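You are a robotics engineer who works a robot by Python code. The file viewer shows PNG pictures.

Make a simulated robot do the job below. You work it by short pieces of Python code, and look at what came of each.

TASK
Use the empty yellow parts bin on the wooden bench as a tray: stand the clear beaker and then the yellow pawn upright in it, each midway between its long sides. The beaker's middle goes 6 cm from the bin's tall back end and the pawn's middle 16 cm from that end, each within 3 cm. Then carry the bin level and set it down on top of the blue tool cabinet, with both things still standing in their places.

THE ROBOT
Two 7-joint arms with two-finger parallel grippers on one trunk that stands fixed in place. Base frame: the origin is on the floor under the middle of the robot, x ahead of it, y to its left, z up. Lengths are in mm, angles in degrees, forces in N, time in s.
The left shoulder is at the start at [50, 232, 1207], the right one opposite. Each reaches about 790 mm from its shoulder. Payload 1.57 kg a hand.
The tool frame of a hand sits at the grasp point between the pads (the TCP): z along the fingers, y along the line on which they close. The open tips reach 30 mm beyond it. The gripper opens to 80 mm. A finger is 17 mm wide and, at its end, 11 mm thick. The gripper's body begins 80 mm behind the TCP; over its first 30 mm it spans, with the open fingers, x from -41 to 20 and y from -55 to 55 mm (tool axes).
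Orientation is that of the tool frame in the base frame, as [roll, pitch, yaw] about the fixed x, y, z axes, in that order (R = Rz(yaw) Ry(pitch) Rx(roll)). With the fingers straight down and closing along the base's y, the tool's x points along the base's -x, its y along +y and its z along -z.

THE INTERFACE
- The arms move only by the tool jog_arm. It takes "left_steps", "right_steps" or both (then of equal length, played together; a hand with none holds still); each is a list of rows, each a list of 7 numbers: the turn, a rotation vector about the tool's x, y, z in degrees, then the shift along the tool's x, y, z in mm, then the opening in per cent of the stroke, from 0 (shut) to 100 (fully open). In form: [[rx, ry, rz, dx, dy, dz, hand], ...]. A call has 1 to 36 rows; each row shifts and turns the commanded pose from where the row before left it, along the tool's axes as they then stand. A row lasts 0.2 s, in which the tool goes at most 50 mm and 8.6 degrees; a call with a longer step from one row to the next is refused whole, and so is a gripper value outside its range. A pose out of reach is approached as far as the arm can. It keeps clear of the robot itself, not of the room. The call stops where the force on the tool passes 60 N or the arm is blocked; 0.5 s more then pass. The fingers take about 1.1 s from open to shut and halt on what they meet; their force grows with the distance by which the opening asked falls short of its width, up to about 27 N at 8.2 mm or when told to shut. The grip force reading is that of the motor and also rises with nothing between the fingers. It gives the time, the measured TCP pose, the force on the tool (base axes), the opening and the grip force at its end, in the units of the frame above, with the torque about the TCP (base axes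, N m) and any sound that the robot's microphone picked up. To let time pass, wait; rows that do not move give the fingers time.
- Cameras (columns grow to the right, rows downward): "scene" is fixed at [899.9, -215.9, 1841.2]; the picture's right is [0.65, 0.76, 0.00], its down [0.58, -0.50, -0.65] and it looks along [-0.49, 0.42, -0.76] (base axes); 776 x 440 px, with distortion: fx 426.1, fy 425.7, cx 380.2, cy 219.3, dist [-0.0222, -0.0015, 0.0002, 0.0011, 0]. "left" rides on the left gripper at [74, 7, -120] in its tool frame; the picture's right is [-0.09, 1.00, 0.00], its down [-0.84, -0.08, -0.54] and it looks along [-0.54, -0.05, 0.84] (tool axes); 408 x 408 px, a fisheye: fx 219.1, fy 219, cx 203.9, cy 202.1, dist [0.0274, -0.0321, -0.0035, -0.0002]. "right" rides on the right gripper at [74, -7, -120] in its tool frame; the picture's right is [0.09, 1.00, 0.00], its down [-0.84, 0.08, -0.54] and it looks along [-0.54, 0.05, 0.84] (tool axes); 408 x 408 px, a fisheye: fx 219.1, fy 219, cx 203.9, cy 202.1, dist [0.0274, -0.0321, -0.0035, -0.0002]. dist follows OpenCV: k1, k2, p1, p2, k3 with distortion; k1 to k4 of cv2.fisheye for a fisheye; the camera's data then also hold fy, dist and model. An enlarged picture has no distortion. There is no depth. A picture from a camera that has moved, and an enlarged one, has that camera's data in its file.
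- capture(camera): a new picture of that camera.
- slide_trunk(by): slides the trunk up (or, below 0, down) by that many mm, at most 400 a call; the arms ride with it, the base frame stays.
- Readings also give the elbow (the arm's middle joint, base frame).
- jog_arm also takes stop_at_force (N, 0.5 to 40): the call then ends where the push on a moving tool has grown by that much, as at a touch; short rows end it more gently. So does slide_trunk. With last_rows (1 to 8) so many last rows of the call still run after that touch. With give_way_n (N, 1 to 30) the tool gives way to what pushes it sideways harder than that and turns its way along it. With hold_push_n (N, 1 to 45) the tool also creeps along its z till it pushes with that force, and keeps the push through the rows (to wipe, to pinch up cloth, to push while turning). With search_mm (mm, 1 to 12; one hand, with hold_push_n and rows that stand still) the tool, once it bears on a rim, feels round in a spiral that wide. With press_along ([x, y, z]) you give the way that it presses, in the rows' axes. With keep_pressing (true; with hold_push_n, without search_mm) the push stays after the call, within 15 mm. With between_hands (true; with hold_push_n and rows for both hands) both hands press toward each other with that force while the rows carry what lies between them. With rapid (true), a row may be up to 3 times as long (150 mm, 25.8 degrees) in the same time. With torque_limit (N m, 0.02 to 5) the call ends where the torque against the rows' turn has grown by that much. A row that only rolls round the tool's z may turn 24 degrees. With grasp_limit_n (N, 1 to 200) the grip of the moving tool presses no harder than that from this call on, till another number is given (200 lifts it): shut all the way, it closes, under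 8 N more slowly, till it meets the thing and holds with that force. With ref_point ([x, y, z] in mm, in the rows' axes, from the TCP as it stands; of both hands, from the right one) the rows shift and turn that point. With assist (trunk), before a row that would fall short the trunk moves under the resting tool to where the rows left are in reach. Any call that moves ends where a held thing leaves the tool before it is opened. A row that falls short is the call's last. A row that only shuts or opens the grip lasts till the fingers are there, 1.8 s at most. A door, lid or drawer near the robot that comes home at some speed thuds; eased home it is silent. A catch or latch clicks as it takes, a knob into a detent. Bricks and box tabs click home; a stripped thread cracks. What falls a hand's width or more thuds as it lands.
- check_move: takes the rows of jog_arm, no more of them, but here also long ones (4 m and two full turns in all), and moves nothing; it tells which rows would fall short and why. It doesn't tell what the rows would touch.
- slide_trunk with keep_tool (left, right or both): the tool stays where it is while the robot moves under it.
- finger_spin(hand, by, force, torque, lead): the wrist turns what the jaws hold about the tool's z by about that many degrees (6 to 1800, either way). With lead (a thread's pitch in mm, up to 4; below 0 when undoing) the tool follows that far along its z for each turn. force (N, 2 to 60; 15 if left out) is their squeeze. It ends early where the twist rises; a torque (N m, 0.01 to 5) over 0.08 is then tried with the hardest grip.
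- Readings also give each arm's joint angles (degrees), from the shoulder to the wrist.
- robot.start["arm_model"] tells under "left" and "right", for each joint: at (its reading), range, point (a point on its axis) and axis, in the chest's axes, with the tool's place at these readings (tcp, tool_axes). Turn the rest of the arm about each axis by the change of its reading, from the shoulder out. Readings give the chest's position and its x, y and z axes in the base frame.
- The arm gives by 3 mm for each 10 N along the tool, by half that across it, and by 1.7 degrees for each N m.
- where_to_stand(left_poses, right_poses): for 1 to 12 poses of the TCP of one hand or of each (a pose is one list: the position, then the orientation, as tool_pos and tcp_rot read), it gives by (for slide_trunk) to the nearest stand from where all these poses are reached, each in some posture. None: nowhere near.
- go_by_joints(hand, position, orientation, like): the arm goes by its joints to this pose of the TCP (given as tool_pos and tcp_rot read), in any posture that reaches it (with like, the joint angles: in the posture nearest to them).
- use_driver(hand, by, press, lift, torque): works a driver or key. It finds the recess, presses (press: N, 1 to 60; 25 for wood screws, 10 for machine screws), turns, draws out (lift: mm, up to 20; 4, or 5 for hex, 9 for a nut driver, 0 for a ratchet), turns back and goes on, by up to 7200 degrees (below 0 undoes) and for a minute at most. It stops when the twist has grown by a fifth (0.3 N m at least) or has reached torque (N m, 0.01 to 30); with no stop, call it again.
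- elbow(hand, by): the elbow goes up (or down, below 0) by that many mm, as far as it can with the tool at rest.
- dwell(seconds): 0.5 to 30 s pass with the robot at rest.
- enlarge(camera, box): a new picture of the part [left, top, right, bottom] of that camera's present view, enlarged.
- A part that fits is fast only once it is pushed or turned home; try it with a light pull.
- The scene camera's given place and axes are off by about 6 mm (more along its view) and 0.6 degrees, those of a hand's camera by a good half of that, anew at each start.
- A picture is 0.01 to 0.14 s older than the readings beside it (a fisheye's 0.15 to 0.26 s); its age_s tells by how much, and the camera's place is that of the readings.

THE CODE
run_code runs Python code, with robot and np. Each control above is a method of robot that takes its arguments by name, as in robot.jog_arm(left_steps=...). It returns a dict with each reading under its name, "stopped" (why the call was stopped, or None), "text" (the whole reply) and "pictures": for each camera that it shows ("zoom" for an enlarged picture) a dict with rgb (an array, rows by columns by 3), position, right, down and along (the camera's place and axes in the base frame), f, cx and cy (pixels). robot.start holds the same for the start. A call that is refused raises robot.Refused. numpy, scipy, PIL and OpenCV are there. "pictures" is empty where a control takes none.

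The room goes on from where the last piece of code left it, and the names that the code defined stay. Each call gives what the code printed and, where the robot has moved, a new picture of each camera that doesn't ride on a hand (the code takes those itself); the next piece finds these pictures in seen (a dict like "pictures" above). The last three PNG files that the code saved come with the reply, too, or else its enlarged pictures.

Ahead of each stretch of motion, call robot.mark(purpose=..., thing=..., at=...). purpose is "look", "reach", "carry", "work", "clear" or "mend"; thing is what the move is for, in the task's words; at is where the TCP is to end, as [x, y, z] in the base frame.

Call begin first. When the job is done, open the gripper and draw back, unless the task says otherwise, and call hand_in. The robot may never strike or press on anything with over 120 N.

Request:
begin()

```text
The code runs in /workdir/runs/start0.
time_s: 0.0
left_tool_pos: [441.2, 329.8, 1195.5]
left_tcp_rot: [180.0, -0.1, -179.9]
left_contact_force: [0.3, -0.1, 1.1]
left_moment: [-0.02, 0.0, -0.03]
left_opening: 79.9
left_finger_force: 0.0
left_joint angles: [-32.8, 133.4, 43.2, 86.6, 125.2, -93.3, 25.4]
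left_elbow: [176.8, 437.3, 1378.5]
right_tool_pos: [407.4, -50.4, 1234.7]
right_tcp_rot: [180.0, 0.0, 180.0]
right_contact_force: [0.0, -0.1, 0.0]
right_moment: [0.01, 0.0, 0.0]
right_opening: 80.1
right_finger_force: 0.0
right_joint angles: [111.4, 15.0, -72.2, 81.2, -71.3, 115.1, -106.4]
right_elbow: [318.2, -290.2, 1314.1]
trunk travel left (down, up): [-375.0, 68.0]
chest position: [0.5, -0.2, 1206.8]
chest axes: [[1.0, -0.0002, 0.0], [0.0002, 1.0, 0.0], [0.0, 0.0, 1.0]]
at 0 s; pictures: scene
```

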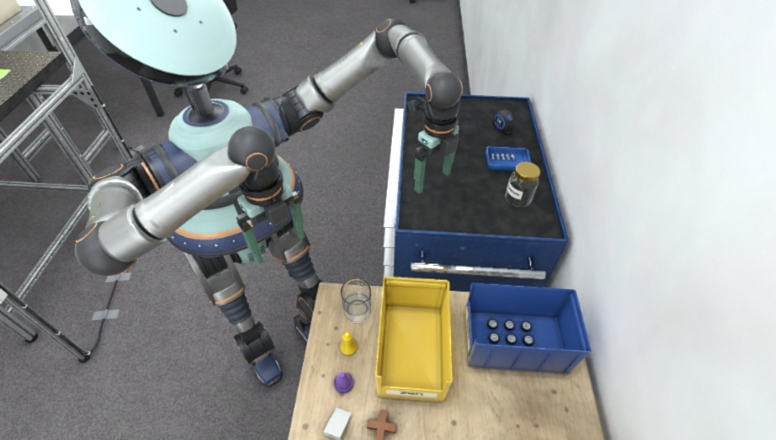

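```python
import numpy as np, cv2
from PIL import Image
print(robot.start.keys())
print(robot.start['text'] if 'text' in robot.start else '')
print(robot.start['arm_model'])
for k,v in robot.start['pictures'].items():
    print(k,{a:b for a,b in v.items() if a!='rgb'})
z=robot.enlarge(camera='scene',box=[300,255,480,440])
Z1=z['pictures']['zoom']; print({a:(b if a!='rgb' else b.shape) for a,b in Z1.items()})
Image.fromarray(Z1['rgb']).save('z1.png')
L0=robot.capture(camera='left')['pictures']['left']
R0=robot.capture(camera='right')['pictures']['right']
Image.fromarray(cv2.resize(L0['rgb'],None,fx=2,fy=2,interpolation=cv2.INTER_CUBIC)).save('l0.png')
Image.fromarray(cv2.resize(R0['rgb'],None,fx=2,fy=2,interpolation=cv2.INTER_CUBIC)).save('r0.png')
print({a:b for a,b in L0.items() if a!='rgb'})
print({a:b for a,b in R0.items() if a!='rgb'})
```

```text
dict_keys(['stopped', 'text', 'time_s', 'left_tool_pos', 'left_tcp_rot', 'left_contact_force', 'left_moment', 'left_opening', 'left_finger_force', 'left_joint angles', 'left_elbow', 'right_tool_pos', 'right_tcp_rot', 'right_contact_force', 'right_moment', 'right_opening', 'right_finger_force', 'right_joint angles', 'right_elbow', 'trunk travel left (down, up)', 'chest position', 'chest axes', 'pictures', 'arm_model'])
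time_s: 0.0
left_tool_pos: [441.2, 329.8, 1195.5]
left_tcp_rot: [180.0, -0.1, -179.9]
left_contact_force: [0.3, -0.1, 1.1]
left_moment: [-0.02, 0.0, -0.03]
left_opening: 79.9
left_finger_force: 0.0
left_joint angles: [-32.8, 133.4, 43.2, 86.6, 125.2, -93.3, 25.4]
left_elbow: [176.8, 437.3, 1378.5]
right_tool_pos: [407.4, -50.4, 1234.7]
right_tcp_rot: [180.0, 0.0, 180.0]
right_contact_force: [0.0, -0.1, 0.0]
right_moment: [0.01, 0.0, 0.0]
right_opening: 80.1
right_finger_force: 0.0
right_joint angles: [111.4, 15.0, -72.2, 81.2, -71.3, 115.1, -106.4]
right_elbow: [318.2, -290.2, 1314.1]
trunk travel left (down, up): [-375.0, 68.0]
chest position: [0.5, -0.2, 1206.8]
chest axes: [[1.0, -0.0002, 0.0], [0.0002, 1.0, 0.0], [0.0, 0.0, 1.0]]
{'left': {'at': [-32.78, 133.39, 43.23, 86.61, 125.16, -93.29, 25.37], 'range': [[-66.0, 170.0], [-23.0, 147.0], [-147.0, 147.0], [2.0, 144.0], [-164.0, 164.0], [-115.0, 115.0], [-172.0, 172.0]], 'point': [[50.0, 167.7, 0.0], [50.0, 232.1, 0.0], [82.9, 296.3, 51.0], [177.2, 436.7, 170.6], [265.9, 412.9, 187.4], [440.8, 330.2, 198.6], [440.8, 330.2, 143.6]], 'axis': [[0.0, -1.0, 0.0], [0.8407, 0.0, -0.5414], [-0.3719, -0.7267, -0.5775], [0.2891, 0.5005, -0.816], [-0.9025, 0.4267, -0.058], [-0.4274, -0.9041, -0.0003], [-0.0007, 0.0, 1.0]], 'slides': [False, False, False, False, False, False, False], 'tcp': [440.9, 330.2, -11.4], 'tool_axes': [[-1.0, -0.0012, -0.0007], [-0.0012, 1.0, 0.0], [0.0007, 0.0, -1.0]]}, 'right': {'at': [111.39, 15.05, -72.18, 81.16, -71.29, 115.09, -106.38], 'range': [[-66.0, 170.0], [-23.0, 147.0], [-147.0, 147.0], [2.0, 144.0], [-164.0, 164.0], [-115.0, 115.0], [-172.0, 172.0]], 'point': [[50.0, -167.7, 0.0], [50.0, -232.1, 0.0], [129.4, -255.0, 31.1], [317.2, -290.2, 111.2], [357.9, -218.9, 155.8], [407.4, -50.6, 238.1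], [407.4, -50.6, 183.1]], 'axis': [[0.0, -1.0, 0.0], [0.3647, 0.0, -0.9311], [0.8992, -0.2596, 0.3522], [-0.4212, -0.2956, 0.8574], [0.2553, 0.8685, 0.4248], [-0.9594, 0.282, 0.0001], [0.0002, 0.0008, -1.0]], 'slides': [False, False, False, False, False, False, False], 'tcp': [407.4, -50.4, 28.1], 'tool_axes': [[-1.0, 0.0001, -0.0002], [0.0001, 1.0, 0.0008], [0.0002, 0.0008, -1.0]]}}
scene {'position': array([ 899.9, -215.9, 1841.2]), 'right': array([0.6517, 0.7585, 0.    ]), 'down': array([ 0.5769, -0.4957, -0.6492]), 'along': array([-0.4924,  0.4231, -0.7606]), 'f': 426.1, 'cx': 380.2, 'cy': 219.3, 'fy': 425.7, 'dist': array([-0.0222, -0.0015,  0.0002,  0.0011,  0.    ]), 'model': 'radial', 'age_s': 0.025}
right {'position': array([ 334.9,  -57.7, 1356.3]), 'right': array([-9.210e-02,  9.958e-01,  3.000e-04]), 'down': array([0.8373, 0.0773, 0.5412]), 'along': array([ 0.5389,  0.0501, -0.8409]), 'f': 219.1, 'cx': 203.9, 'cy': 202.1, 'fy': 219.0, 'dist': array([ 0.0274, -0.0321, -0.0035, -0.0002]), 'model': 'fisheye', 'age_s': 0.197}
left {'position': array([ 367.6,  338.6, 1316. ]), 'right': array([ 9.190e-02,  9.957e-01, -5.000e-04]), 'down': array([ 0.8371, -0.077 ,  0.5417]), 'along': array([ 0.5394, -0.0502, -0.8406]), 'f': 219.1, 'cx': 203.9, 'cy': 202.1, 'fy': 219.0, 'dist': array([ 0.0274, -0.0321, -0.0035, -0.0002]), 'model': 'fisheye', 'age_s': 0.16}
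{'position': array([ 899.9, -215.9, 1841.2]), 'right': array([0.6517, 0.7585, 0.    ]), 'down': array([ 0.5769, -0.4957, -0.6492]), 'along': array([-0.4924,  0.4231, -0.7606]), 'f': 1009.7, 'cx': 364.9, 'cy': -84.7, 'age_s': 0.025, 'rgb': (443, 776, 3)}
{'position': array([ 367.6,  338.6, 1316. ]), 'right': array([ 9.190e-02,  9.957e-01, -5.000e-04]), 'down': array([ 0.8371, -0.077 ,  0.5417]), 'along': array([ 0.5394, -0.0502, -0.8406]), 'f': 219.1, 'cx': 203.9, 'cy': 202.1, 'fy': 219.0, 'dist': array([ 0.0274, -0.0321, -0.0035, -0.0002]), 'model': 'fisheye', 'age_s': 0.16}
{'position': array([ 334.9,  -57.7, 1356.3]), 'right': array([-9.210e-02,  9.958e-01,  3.000e-04]), 'down': array([0.8373, 0.0773, 0.5412]), 'along': array([ 0.5389,  0.0501, -0.8409]), 'f': 219.1, 'cx': 203.9, 'cy': 202.1, 'fy': 219.0, 'dist': array([ 0.0274, -0.0321, -0.0035, -0.0002]), 'model': 'fisheye', 'age_s': 0.197}
at 0 s; pictures: z1.png, l0.png, r0.png
```

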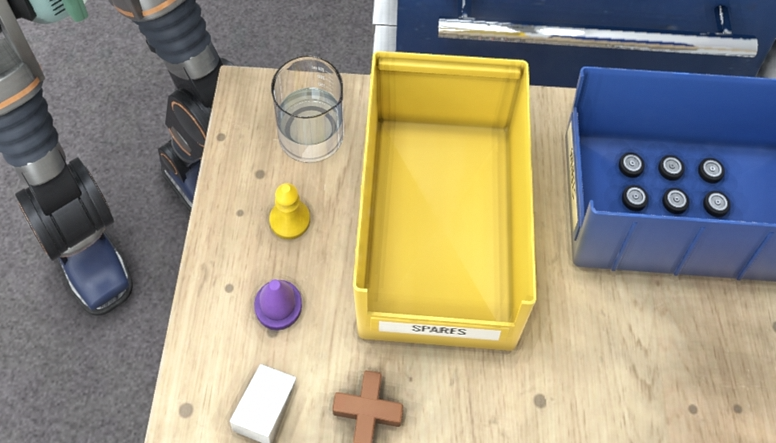

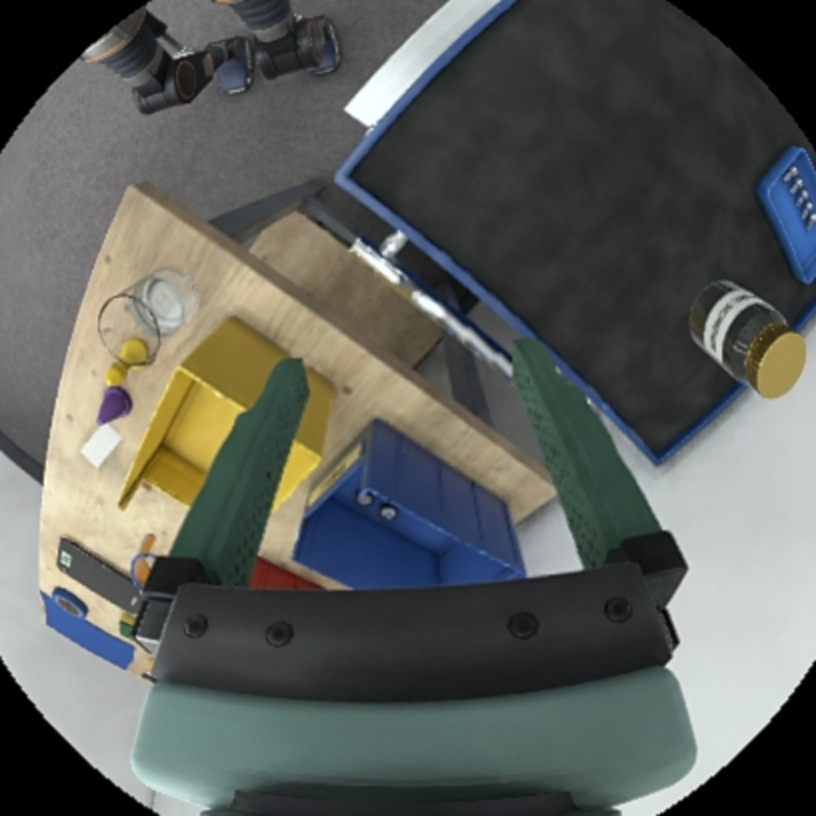

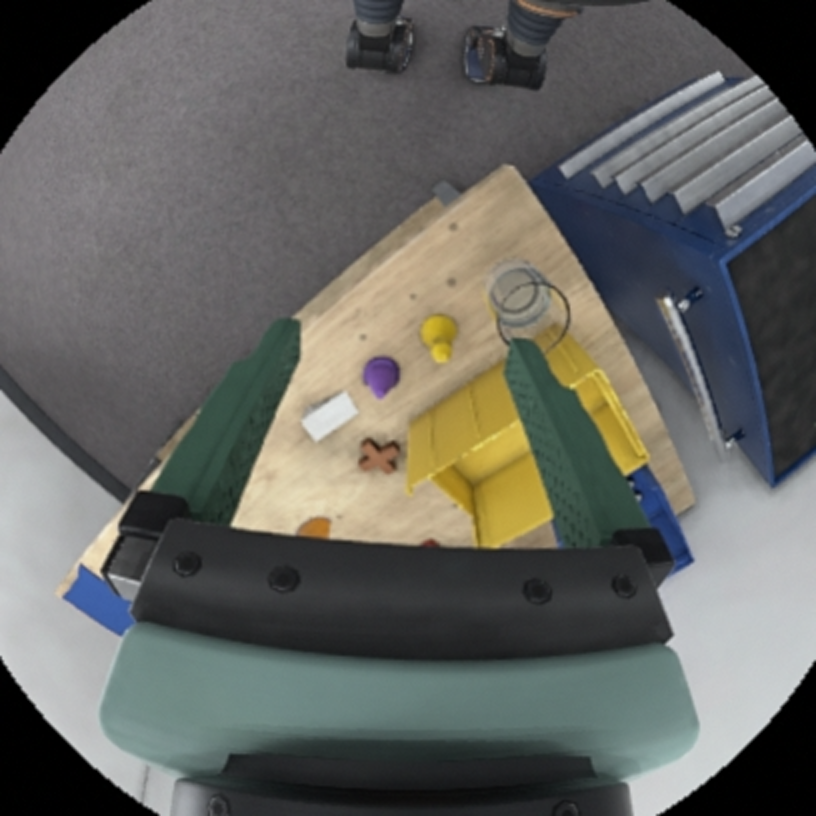

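```python
def zoom(cam,box,name):
    P=robot.enlarge(camera=cam,box=box)['pictures']['zoom']
    Image.fromarray(P['rgb']).save(name)
    print(name,P['rgb'].shape,P['f'],P['cx'],P['cy'])
    return P
ZS1=zoom('scene',[320,265,440,365],'zs1.png')
ZR1=zoom('right',[185,115,335,280],'zr1.png')
ZL1=zoom('left',[30,120,180,270],'zl1.png')
```

```text
zs1.png (443, 776, 3) 1874.4 389.0 -201.3
zr1.png (408, 408, 3) 450.9 61.3 216.5
zl1.png (408, 408, 3) 416.8 453.5 224.5
at 0 s; pictures: zs1.png, zr1.png, zl1.png
```

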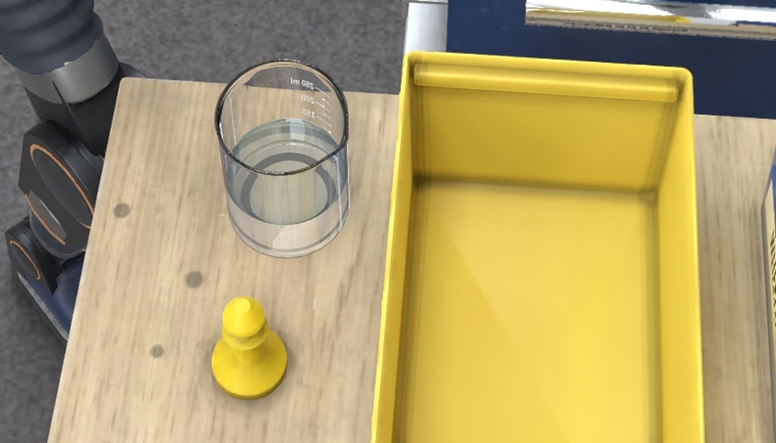

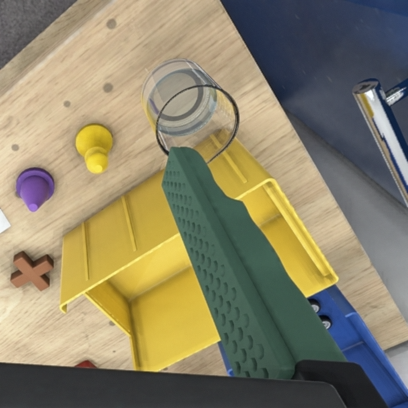

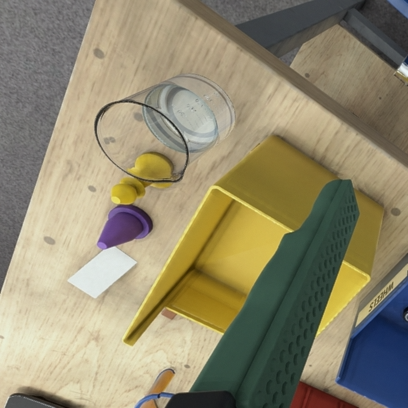

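```python
for P in (ZS1,ZR1,ZL1): print({a:b for a,b in P.items() if a!='rgb'})
def zoom(cam,box,name,up=1):
    P=robot.enlarge(camera=cam,box=box)['pictures']['zoom']
    im=P['rgb']
    if up!=1:
        im=cv2.resize(im,None,fx=up,fy=up,interpolation=cv2.INTER_CUBIC)
    Image.fromarray(im).save(name)
    P=dict(P); P['up']=up
    print(name,P['rgb'].shape,P['f'],P['cx'],P['cy'],P['along'])
    return P
ZR2=zoom('right',[205,120,295,210],'zr2.png',2)
ZL2=zoom('left',[35,125,115,205],'zl2.png',2)
ZR3=zoom('right',[195,155,335,295],'zr3.png',2)
```

```text
{'position': array([ 899.9, -215.9, 1841.2]), 'right': array([0.6517, 0.7585, 0.    ]), 'down': array([ 0.5769, -0.4957, -0.6492]), 'along': array([-0.4924,  0.4231, -0.7606]), 'f': 1874.4, 'cx': 389.0, 'cy': -201.3, 'age_s': 0.025}
{'position': array([ 334.9,  -57.7, 1356.3]), 'right': array([-9.210e-02,  9.958e-01,  3.000e-04]), 'down': array([0.8373, 0.0773, 0.5412]), 'along': array([ 0.5389,  0.0501, -0.8409]), 'f': 450.9, 'cx': 61.3, 'cy': 216.5, 'age_s': 0.197}
{'position': array([ 367.6,  338.6, 1316. ]), 'right': array([ 9.190e-02,  9.957e-01, -5.000e-04]), 'down': array([ 0.8371, -0.077 ,  0.5417]), 'along': array([ 0.5394, -0.0502, -0.8406]), 'f': 416.8, 'cx': 453.5, 'cy': 224.5, 'age_s': 0.16}
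zr2.png (408, 408, 3) 891.8 -4.5 372.7 [ 0.5389  0.0501 -0.8409]
zl2.png (408, 408, 3) 680.9 699.0 357.7 [ 0.5394 -0.0502 -0.8406]
zr3.png (408, 408, 3) 528.1 22.4 132.6 [ 0.5389  0.0501 -0.8409]
at 0 s; pictures: zr2.png, zl2.png, zr3.png
```

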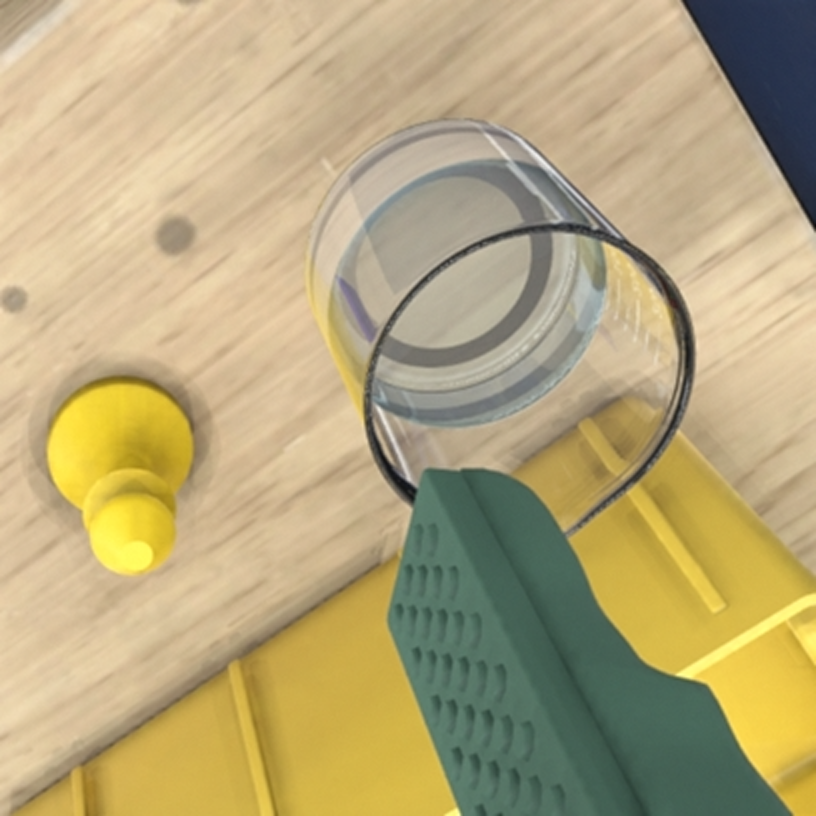

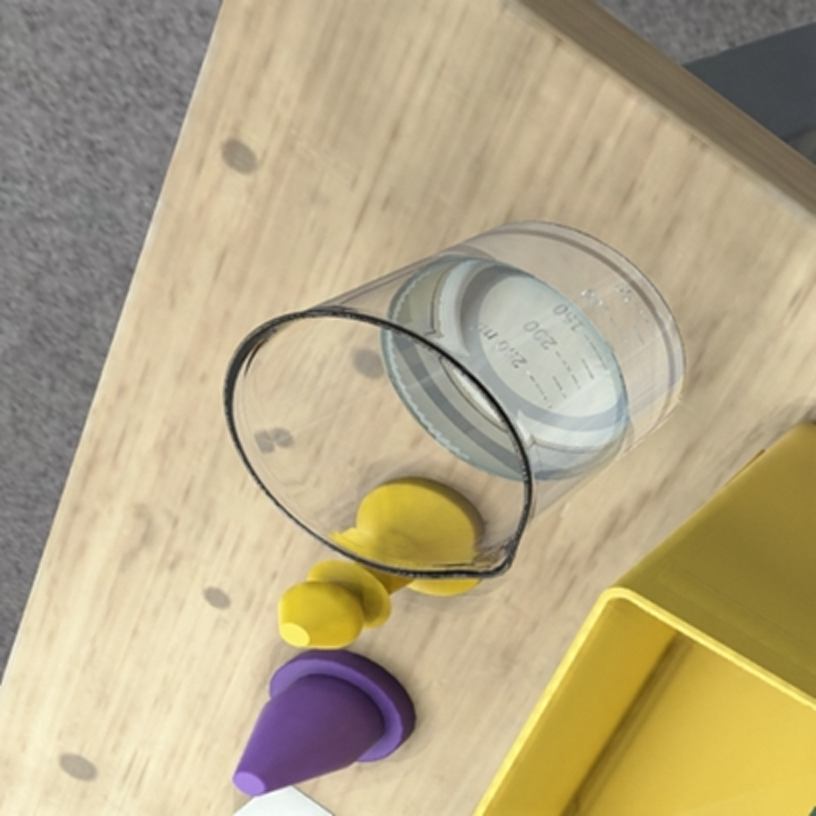

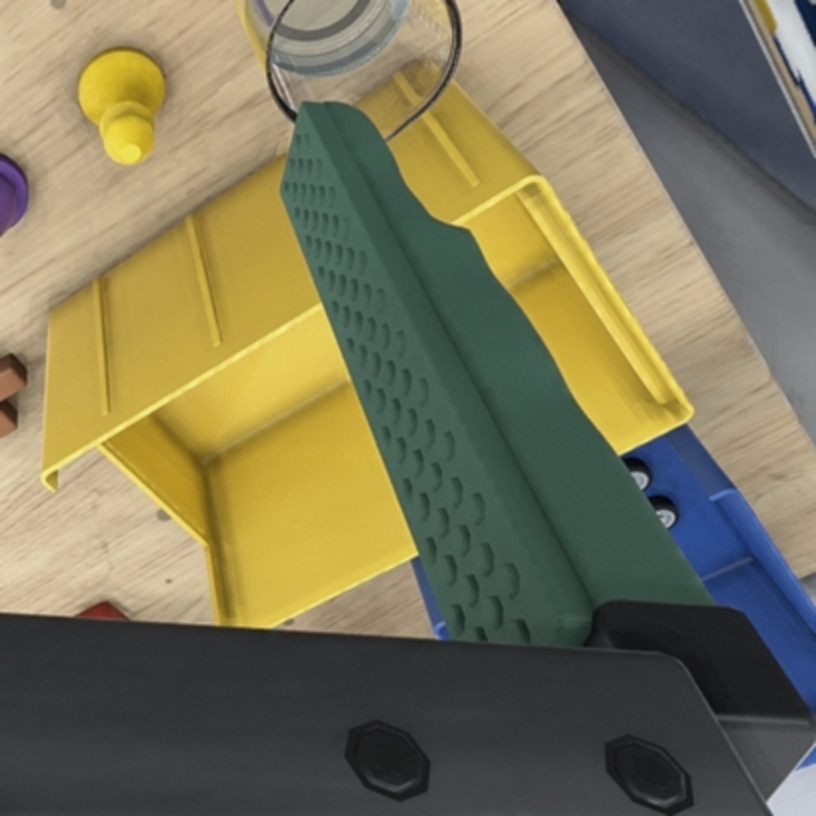

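```python
ZS2=zoom('scene',[330,270,470,410],'zs2.png',2)
ZS3=zoom('scene',[370,80,590,290],'zs3.png',2)
ZL3=zoom('left',[45,145,195,295],'zl3.png',2)
```

```text
zs2.png (443, 776, 3) 1336.4 325.9 -159.1 [-0.4924  0.4231 -0.7606]
zs3.png (443, 776, 3) 891.6 177.8 293.7 [-0.4924  0.4231 -0.7606]
zl3.png (408, 408, 3) 443.6 425.7 151.6 [ 0.5394 -0.0502 -0.8406]
at 0 s; pictures: zs2.png, zs3.png, zl3.png
```

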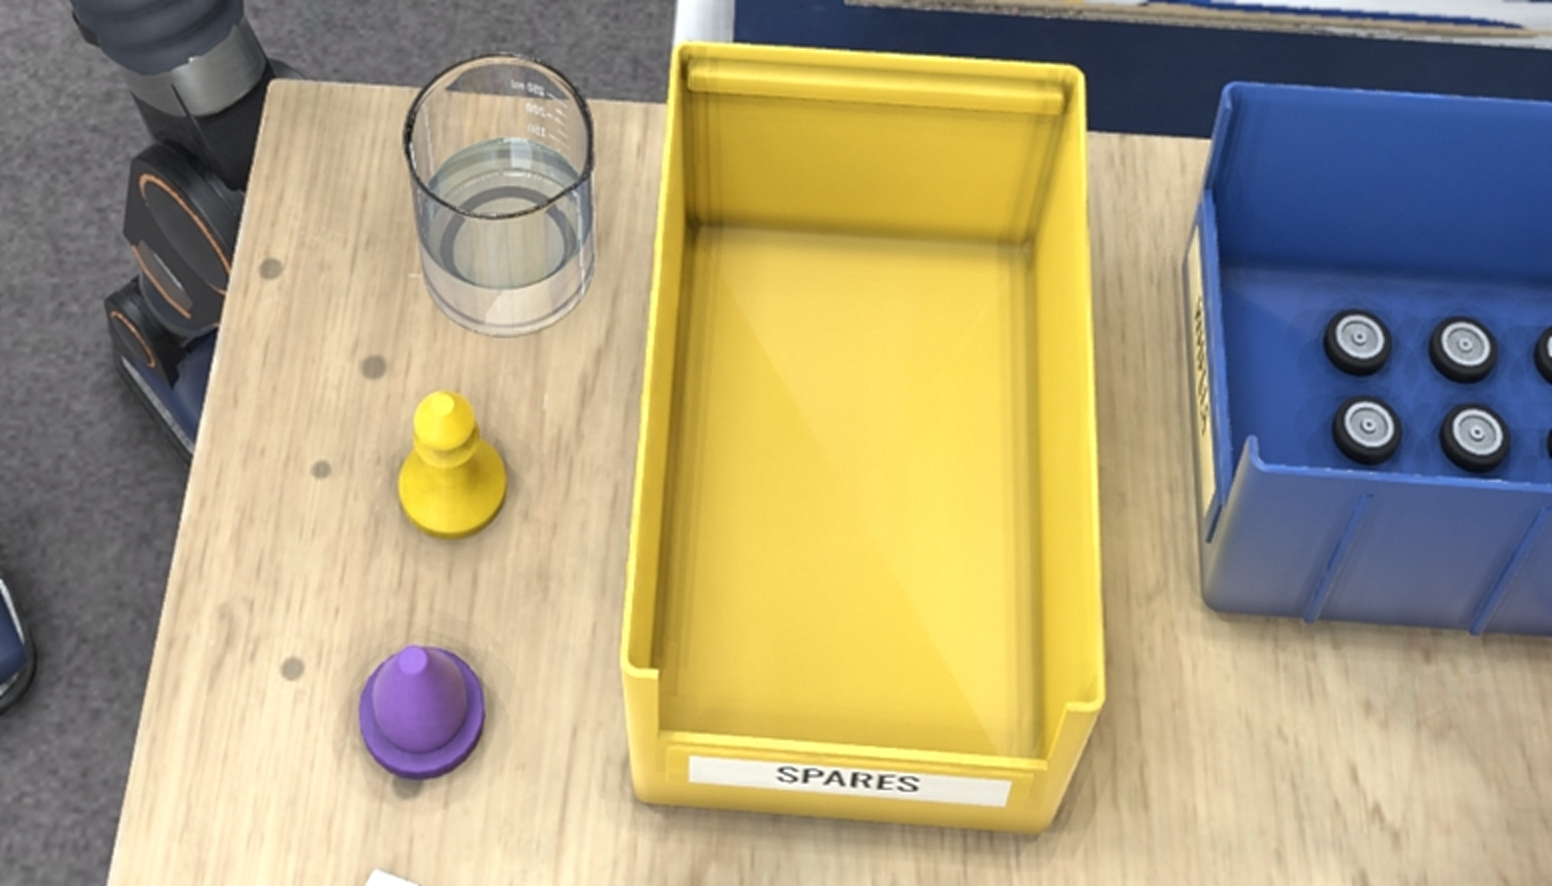

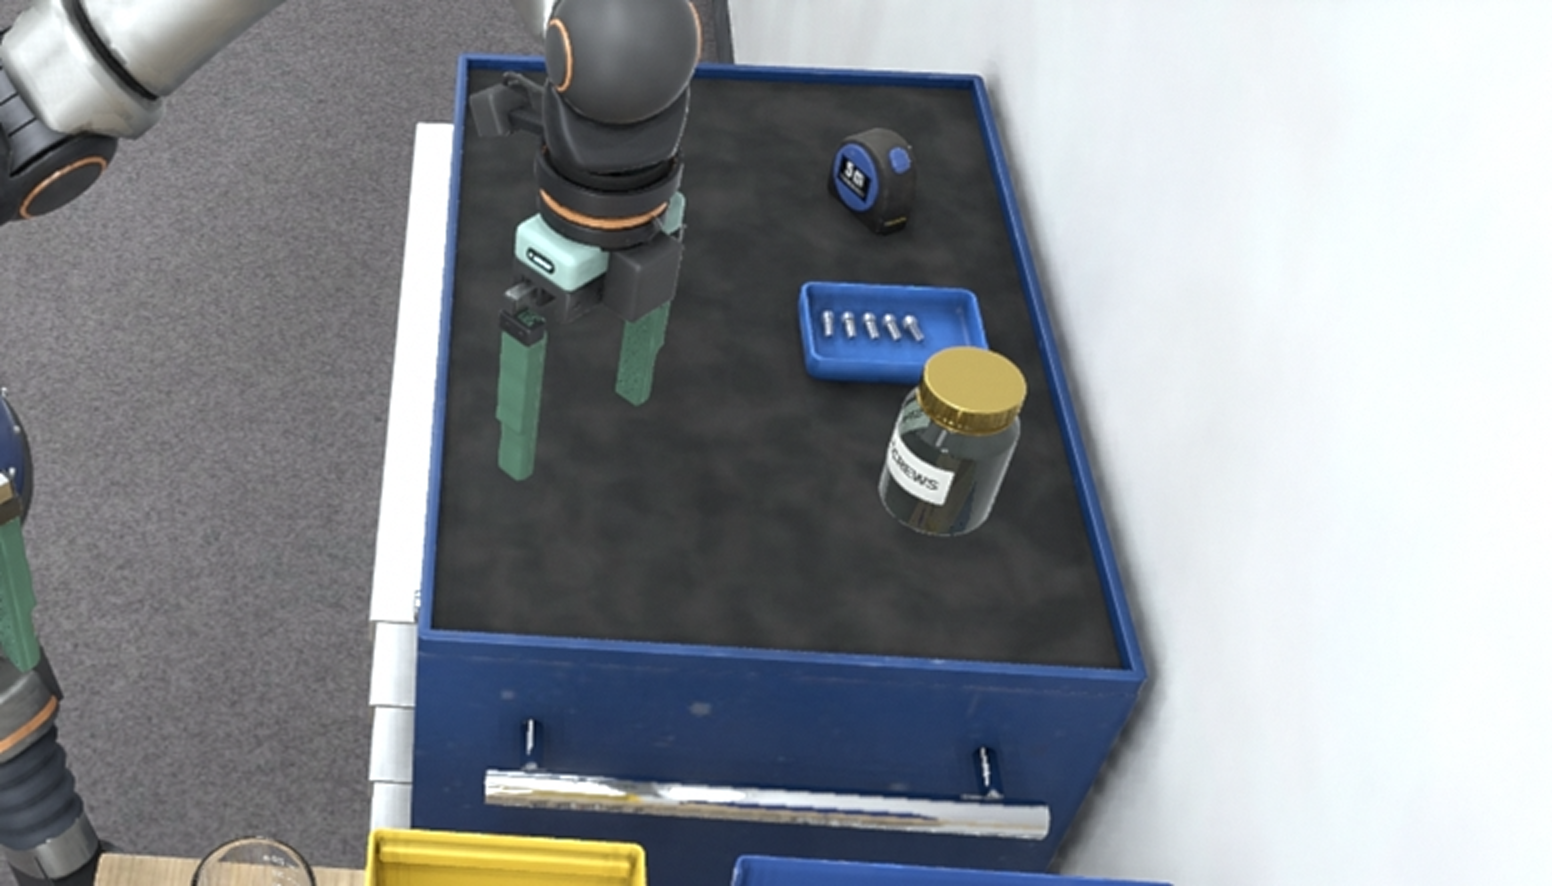

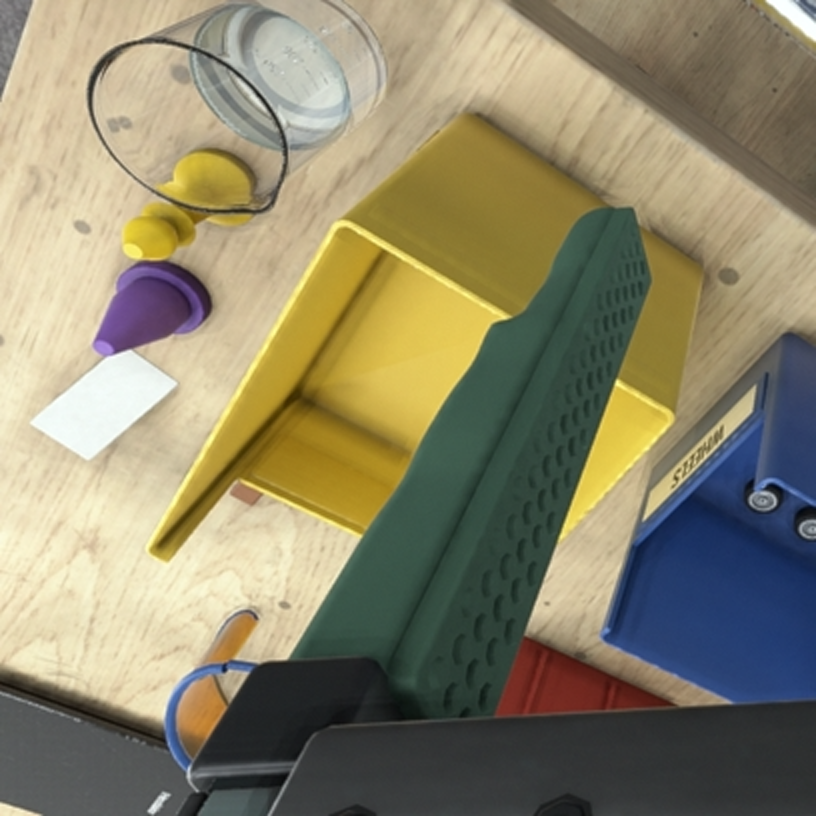

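```python
S0=robot.start['pictures']['scene']
def ray(P,u,v):
    up=P.get('up',1)
    u=(u+0.5)/up-0.5; v=(v+0.5)/up-0.5
    if 'dist' in P:
        K=np.array([[P['f'],0,P['cx']],[0,P['fy'],P['cy']],[0,0,1.]])
        pt=np.array([[[u,v]]],float)
        if P['model']=='fisheye': x,y=cv2.fisheye.undistortPoints(pt,K,np.array(P['dist'],float))[0,0]
        else: x,y=cv2.undistortPoints(pt,K,np.array(P['dist'],float))[0,0]
    else:
        x=(u-P['cx'])/P['f']; y=(v-P['cy'])/P['f']
    d=np.array(P['right'])*x+np.array(P['down'])*y+np.array(P['along'])
    return np.array(P['position'],float),d/np.linalg.norm(d)
def tri(*obs):
    A=np.zeros((3,3));b=np.zeros(3);rs=[]
    for P,u,v in obs:
        o,d=ray(P,u,v);M=np.eye(3)-np.outer(d,d);A+=M;b+=M@o;rs.append((o,M))
    X=np.linalg.solve(A,b)
    return X.round(1),[round(float(np.linalg.norm(M@(X-o))),1) for o,M in rs]
def onz(P,u,v,z):
    o,d=ray(P,u,v);return (o+d*(z-o[2])/d[2]).round(1)
def proj(P,X):
    X=np.atleast_2d(np.array(X,float))-np.array(P['position'])
    c=np.stack([X@np.array(P['right']),X@np.array(P['down']),X@np.array(P['along'])],1)
    if 'dist' in P:
        K=np.array([[P['f'],0,P['cx']],[0,P['fy'],P['cy']],[0,0,1.]])
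        if P['model']=='fisheye': uv=cv2.fisheye.projectPoints(c[None],np.zeros(3),np.zeros(3),K,np.array(P['dist'],float))[0][0]
        else: uv=cv2.projectPoints(c,np.zeros(3),np.zeros(3),K,np.array(P['dist'],float))[0][:,0]
    else:
        uv=np.stack([P['f']*c[:,0]/c[:,2]+P['cx'],P['f']*c[:,1]/c[:,2]+P['cy']],1)
    return (uv+0.5)*P.get('up',1)-0.5
ZR1['up']=1;ZL1['up']=1;ZS1['up']=1
print('knot1',tri((ZS2,270,269),(ZR1,111,23),(ZL2,239,156)))
print('knot2',tri((ZS2,373,367),(ZR2,175,235),(ZL2,369,362)))
print('knot3',tri((ZS2,321,469),(ZR2,13,299)))
print('pawn top',tri((ZS2,442,404),(ZR2,138,555),(ZL2,294,634)))
print('purple top',tri((ZS2,412,658),(ZR1,33,207),(ZL2,249,783)))
print('bin back-near top',tri((ZS2,678,45),(ZR3,539,176),(ZL3,338,221)))
print('bin back-far top',tri((ZS2,1081,68),(ZR3,692,414),(ZL3,673,417)))
print('bin front-near top',tri((ZS2,624,668),(ZR3,43,480),(ZL3,149,551)))
print('bin notch near top',tri((ZS2,657,674),(ZR3,54,490),(ZL3,165,560)))
print('bin back-near bottom',tri((ZR3,432,62),(ZL3,470,113)))
print('bin front-near bottom',tri((ZR3,50,310),(ZS2,637,800)))
```

```text
knot1 (array([413.1,  -2.4, 892.4]), [5.1, 4.9, 3.4])
knot2 (array([474.5,   3.8, 892.3]), [3.6, 4.5, 3.1])
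knot3 (array([494. , -34.4, 884.5]), [2.7, 2.7])
pawn top (array([533.1,  -2.7, 962.6]), [3.5, 4.3, 3.2])
purple top (array([592.7, -62.9, 947.3]), [3.6, 4.4, 3.1])
bin back-near top (array([ 501.4,  135.5, 1018.7]), [3.1, 4.6, 3.4])
bin back-far top (array([ 605.3,  239.8, 1018.4]), [1.1, 4.3, 3.6])
bin front-near top (array([ 664.2,  -27.1, 1020.9]), [1.9, 3.1, 2.3])
bin notch near top (array([ 671.1,  -21.5, 1020.6]), [3.2, 3.9, 2.9])
bin back-near bottom (array([504.8, 136.8, 897.2]), [2.7, 2.7])
bin front-near bottom (array([664.1, -22.6, 887.4]), [2.1, 2.1])
at 0 s; pictures: none, as the robot has not moved
```

```python
ZL4=zoom('left',[140,40,408,240],'zl4.png',2)
ZR4=zoom('right',[230,60,408,260],'zr4.png',2)
ZL5=zoom('left',[115,110,295,290],'zl5.png',2)
```

```text
zl4.png (408, 408, 3) 162.1 60.1 347.4 [ 0.5394 -0.0502 -0.8406]
zr4.png (408, 408, 3) 160.2 64.2 343.4 [ 0.5389  0.0501 -0.8409]
zl5.png (408, 408, 3) 441.0 201.0 209.2 [ 0.5394 -0.0502 -0.8406]
at 0 s; pictures: zl4.png, zr4.png, zl5.png
```

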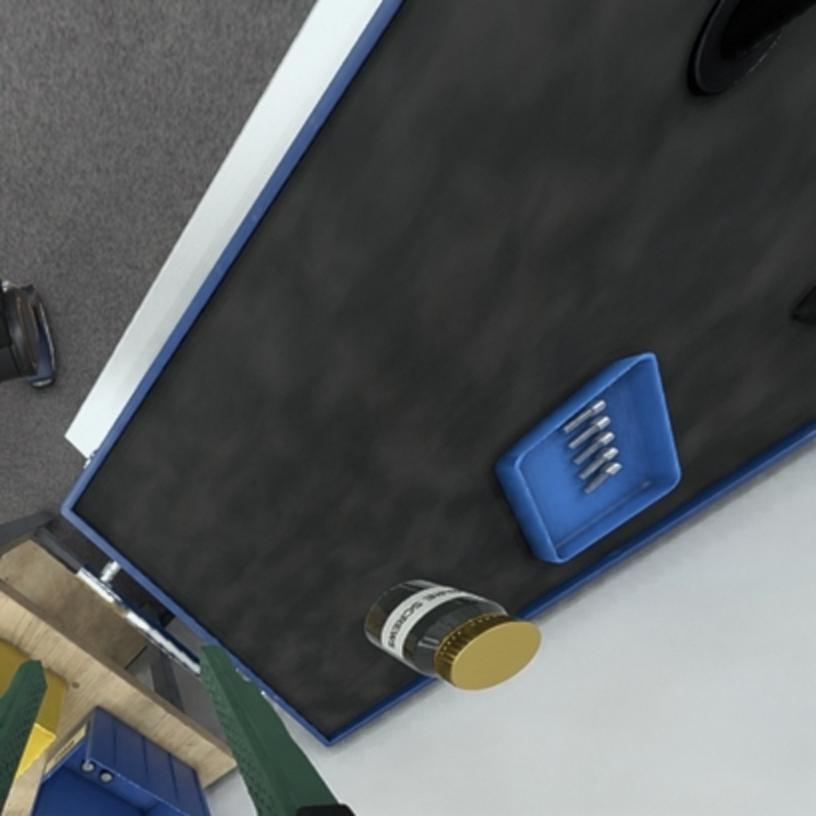

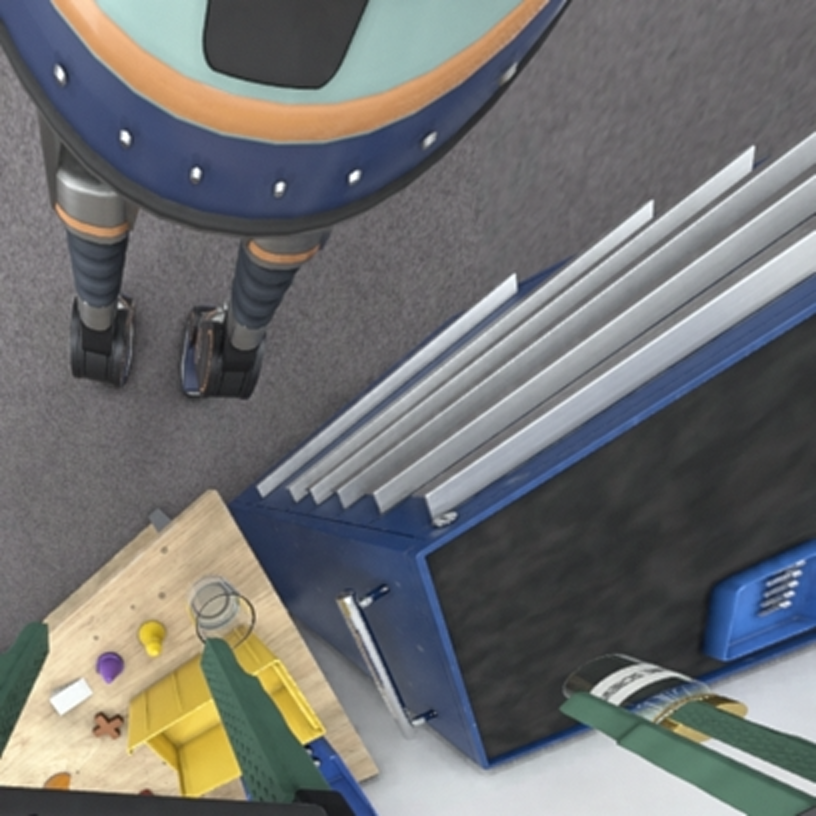

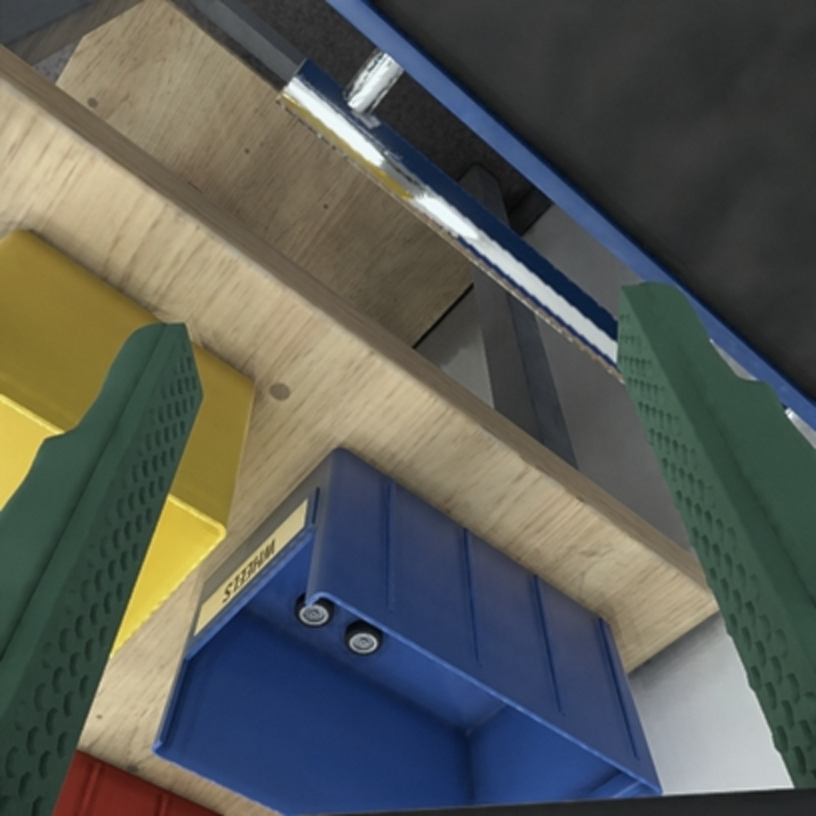

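```python
print('cab near corner',tri((ZS3,419,638),(ZL4,62,511),(ZR4,416,553)))
print('cab far corner',tri((ZS3,1143,679),(ZL4,329,746),(ZR4,488,768)))
print('tray c',tri((ZS3,803,285),(ZL4,653,353)))
print('tray c2',tri((ZS3,975,290),(ZL4,681,480)))
print('jar lid',tri((ZS3,974,378),(ZL4,497,655)))
print('bench corner',tri((ZS2,270,80),(ZR4,214,490)))
for z in (1000,1010,1020):
    print(z,'cab corners',onz(ZS3,419,638,z),onz(ZS3,1143,679,z),onz(ZS3,981,76,z),onz(ZS3,460,56,z))
    print(' black',onz(ZL4,700,85,z),onz(ZL4,720,5,z),onz(ZL4,780,35,z),' tape',onz(ZS3,835,195,z),onz(ZS3,885,235,z),onz(ZL4,795,318,z),'jar',onz(ZS3,937,490,z))
im=cv2.resize(L0['rgb'],None,fx=2,fy=2,interpolation=cv2.INTER_CUBIC)
ZL6=zoom('left',[260,0,408,110],'zl6.png',2)
```

```text
cab near corner (array([379.8, 281.8, 954.1]), [3.3, 3.2, 5.9])
cab far corner (array([702.7, 604.9, 961. ]), [6.5, 5.6, 5.7])
tray c (array([322.6, 730.8, 971. ]), [9.4, 9.4])
tray c2 (array([409.7, 824.8, 968.1]), [7.3, 7.3])
jar lid (array([ 516.5,  640. , 1062.6]), [6.1, 6.1])
bench corner (array([334.6,  54.5, 871.5]), [2.0, 2.0])
1000 cab corners [ 410.4  254.9 1000. ] [ 714.1  560.4 1000. ] [ 270.5 1001.7 1000. ] [ -29.7  696.8 1000. ]
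 black [ 219.5  656.8 1000. ] [ 197.6  648.2 1000. ] [ 208.6  684.9 1000. ]  tape [ 294.4  786.7 1000. ] [ 349.9  777.1 1000. ] [ 315.3  791.6 1000. ] jar [ 538.1  593.3 1000. ]
1010 cab corners [ 416.2  249.3 1010. ] [ 716.3  551.1 1010. ] [ 278.   987.3 1010. ] [ -18.6  686.  1010. ]
 black [ 224.2  646.7 1010. ] [ 203.   638.4 1010. ] [ 213.6  674.  1010. ]  tape [ 301.6  774.7 1010. ] [ 356.5  765.3 1010. ] [ 316.9  777.3 1010. ] jar [ 542.4  583.7 1010. ]
1020 cab corners [ 422.   243.7 1020. ] [ 718.5  541.9 1020. ] [ 285.5  972.8 1020. ] [  -7.6  675.1 1020. ]
 black [ 228.9  636.6 1020. ] [ 208.4  628.6 1020. ] [ 218.7  663.  1020. ]  tape [ 308.8  762.8 1020. ] [ 363.   753.5 1020. ] [ 318.6  762.9 1020. ] jar [ 546.7  574.1 1020. ]
zl6.png (408, 408, 3) 218.6 -60.9 468.5 [ 0.5394 -0.0502 -0.8406]
at 0 s; pictures: zl6.png
```

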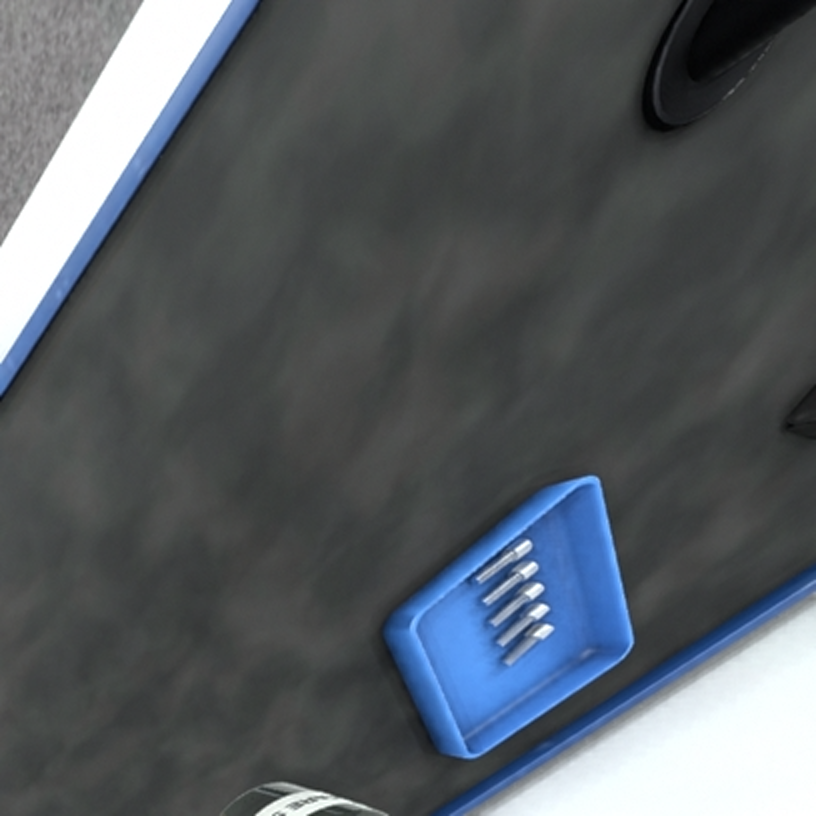

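```python
ZR5=zoom('right',[115,110,295,290],'zr5.png',2)
ZS4=zoom('scene',[400,130,480,200],'zs4.png',1)
ZS5=zoom('scene',[230,190,320,275],'zs5.png',1)
```

```text
zr5.png (408, 408, 3) 441.0 201.0 209.2 [ 0.5389  0.0501 -0.8409]
zs4.png (443, 776, 3) 2685.5 10.6 564.2 [-0.4924  0.4231 -0.7606]
zs5.png (443, 776, 3) 2207.8 934.9 152.5 [-0.4924  0.4231 -0.7606]
at 0 s; pictures: zr5.png, zs4.png, zs5.png
```

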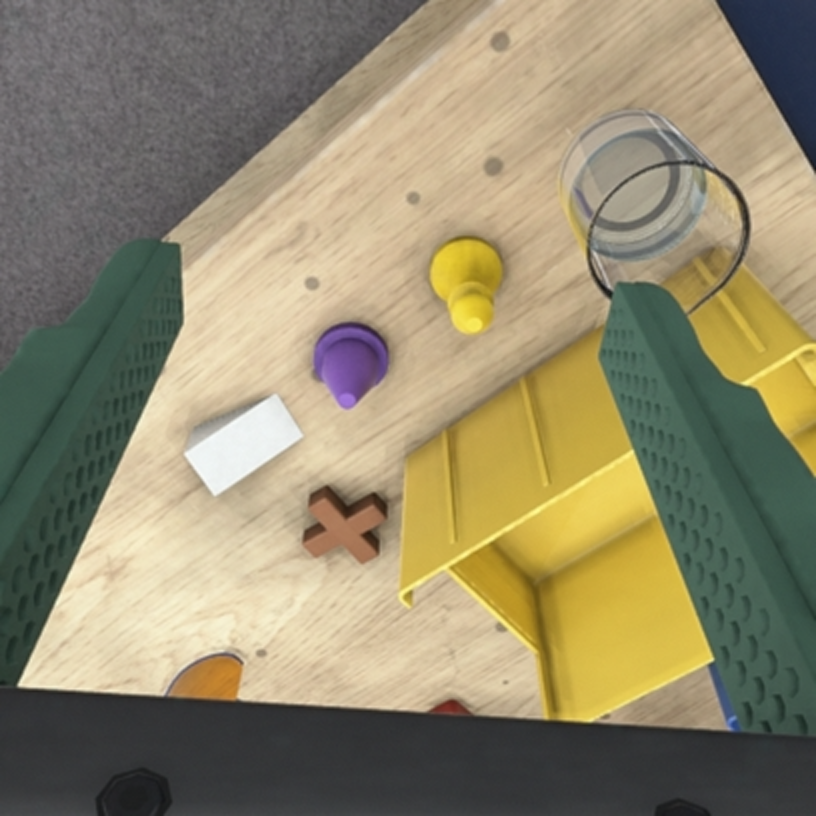

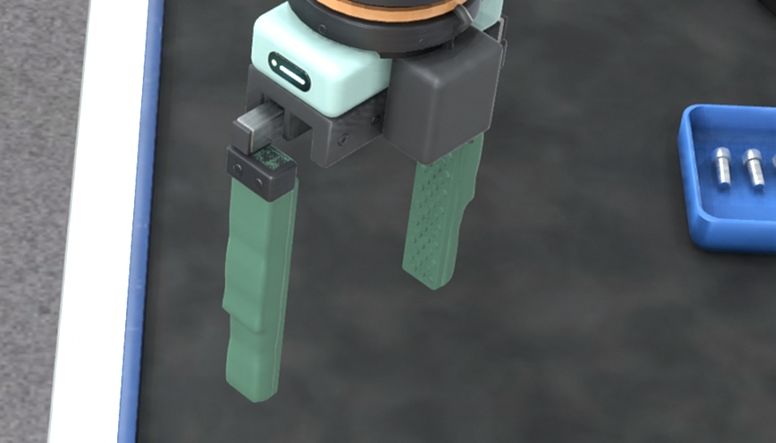

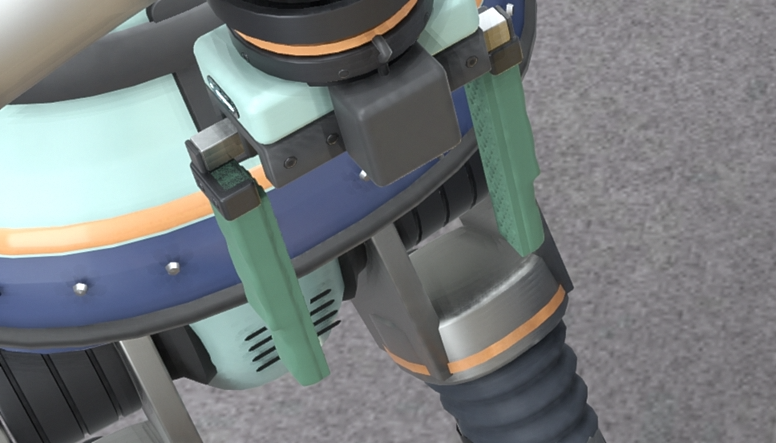

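```python
from scipy.spatial.transform import Rotation as Rot
from scipy.optimize import least_squares
def RM(rpy): return Rot.from_euler('xyz',rpy,degrees=True).as_matrix()
st=robot.start
TL0=(np.array(st['left_tool_pos']),RM(st['left_tcp_rot'])); TR0=(np.array(st['right_tool_pos']),RM(st['right_tcp_rot']))
for P in (ZS1,ZS2,ZS3,ZS4,ZS5,S0): P['cam']='scene'
for P in (ZL1,ZL2,ZL3,ZL4,ZL5,ZL6,L0): P['cam']='left'; P['T']=TL0
for P in (ZR1,ZR2,ZR3,ZR4,ZR5,R0): P['cam']='right'; P['T']=TR0
def tool(T,p): return T[0]+T[1]@np.array(p,float)
for P,T,pts in ((ZL5,TL0,[(8.5,-40,30),(8.5,40,30),(-8.5,-40,30),(-8.5,40,30)]),(ZR5,TR0,[(8.5,-40,30),(8.5,40,30),(-8.5,-40,30),(-8.5,40,30)]),(ZS4,TL0,[(8.5,40,30),(-8.5,40,30),(-8.5,-40,30)]),(ZS5,TR0,[(-8.5,40,30),(-8.5,-40,30)])):
    print(proj(P,[tool(T,p) for p in pts]).round(0).tolist())
```

```text
[[174.0, 294.0], [607.0, 256.0], [194.0, 373.0], [604.0, 339.0]]
[[191.0, 248.0], [623.0, 286.0], [194.0, 332.0], [604.0, 365.0]]
[[389.0, 236.0], [422.0, 260.0], [266.0, 361.0]]
[[500.0, 240.0], [308.0, 357.0]]
at 0 s; pictures: none, as the robot has not moved
```

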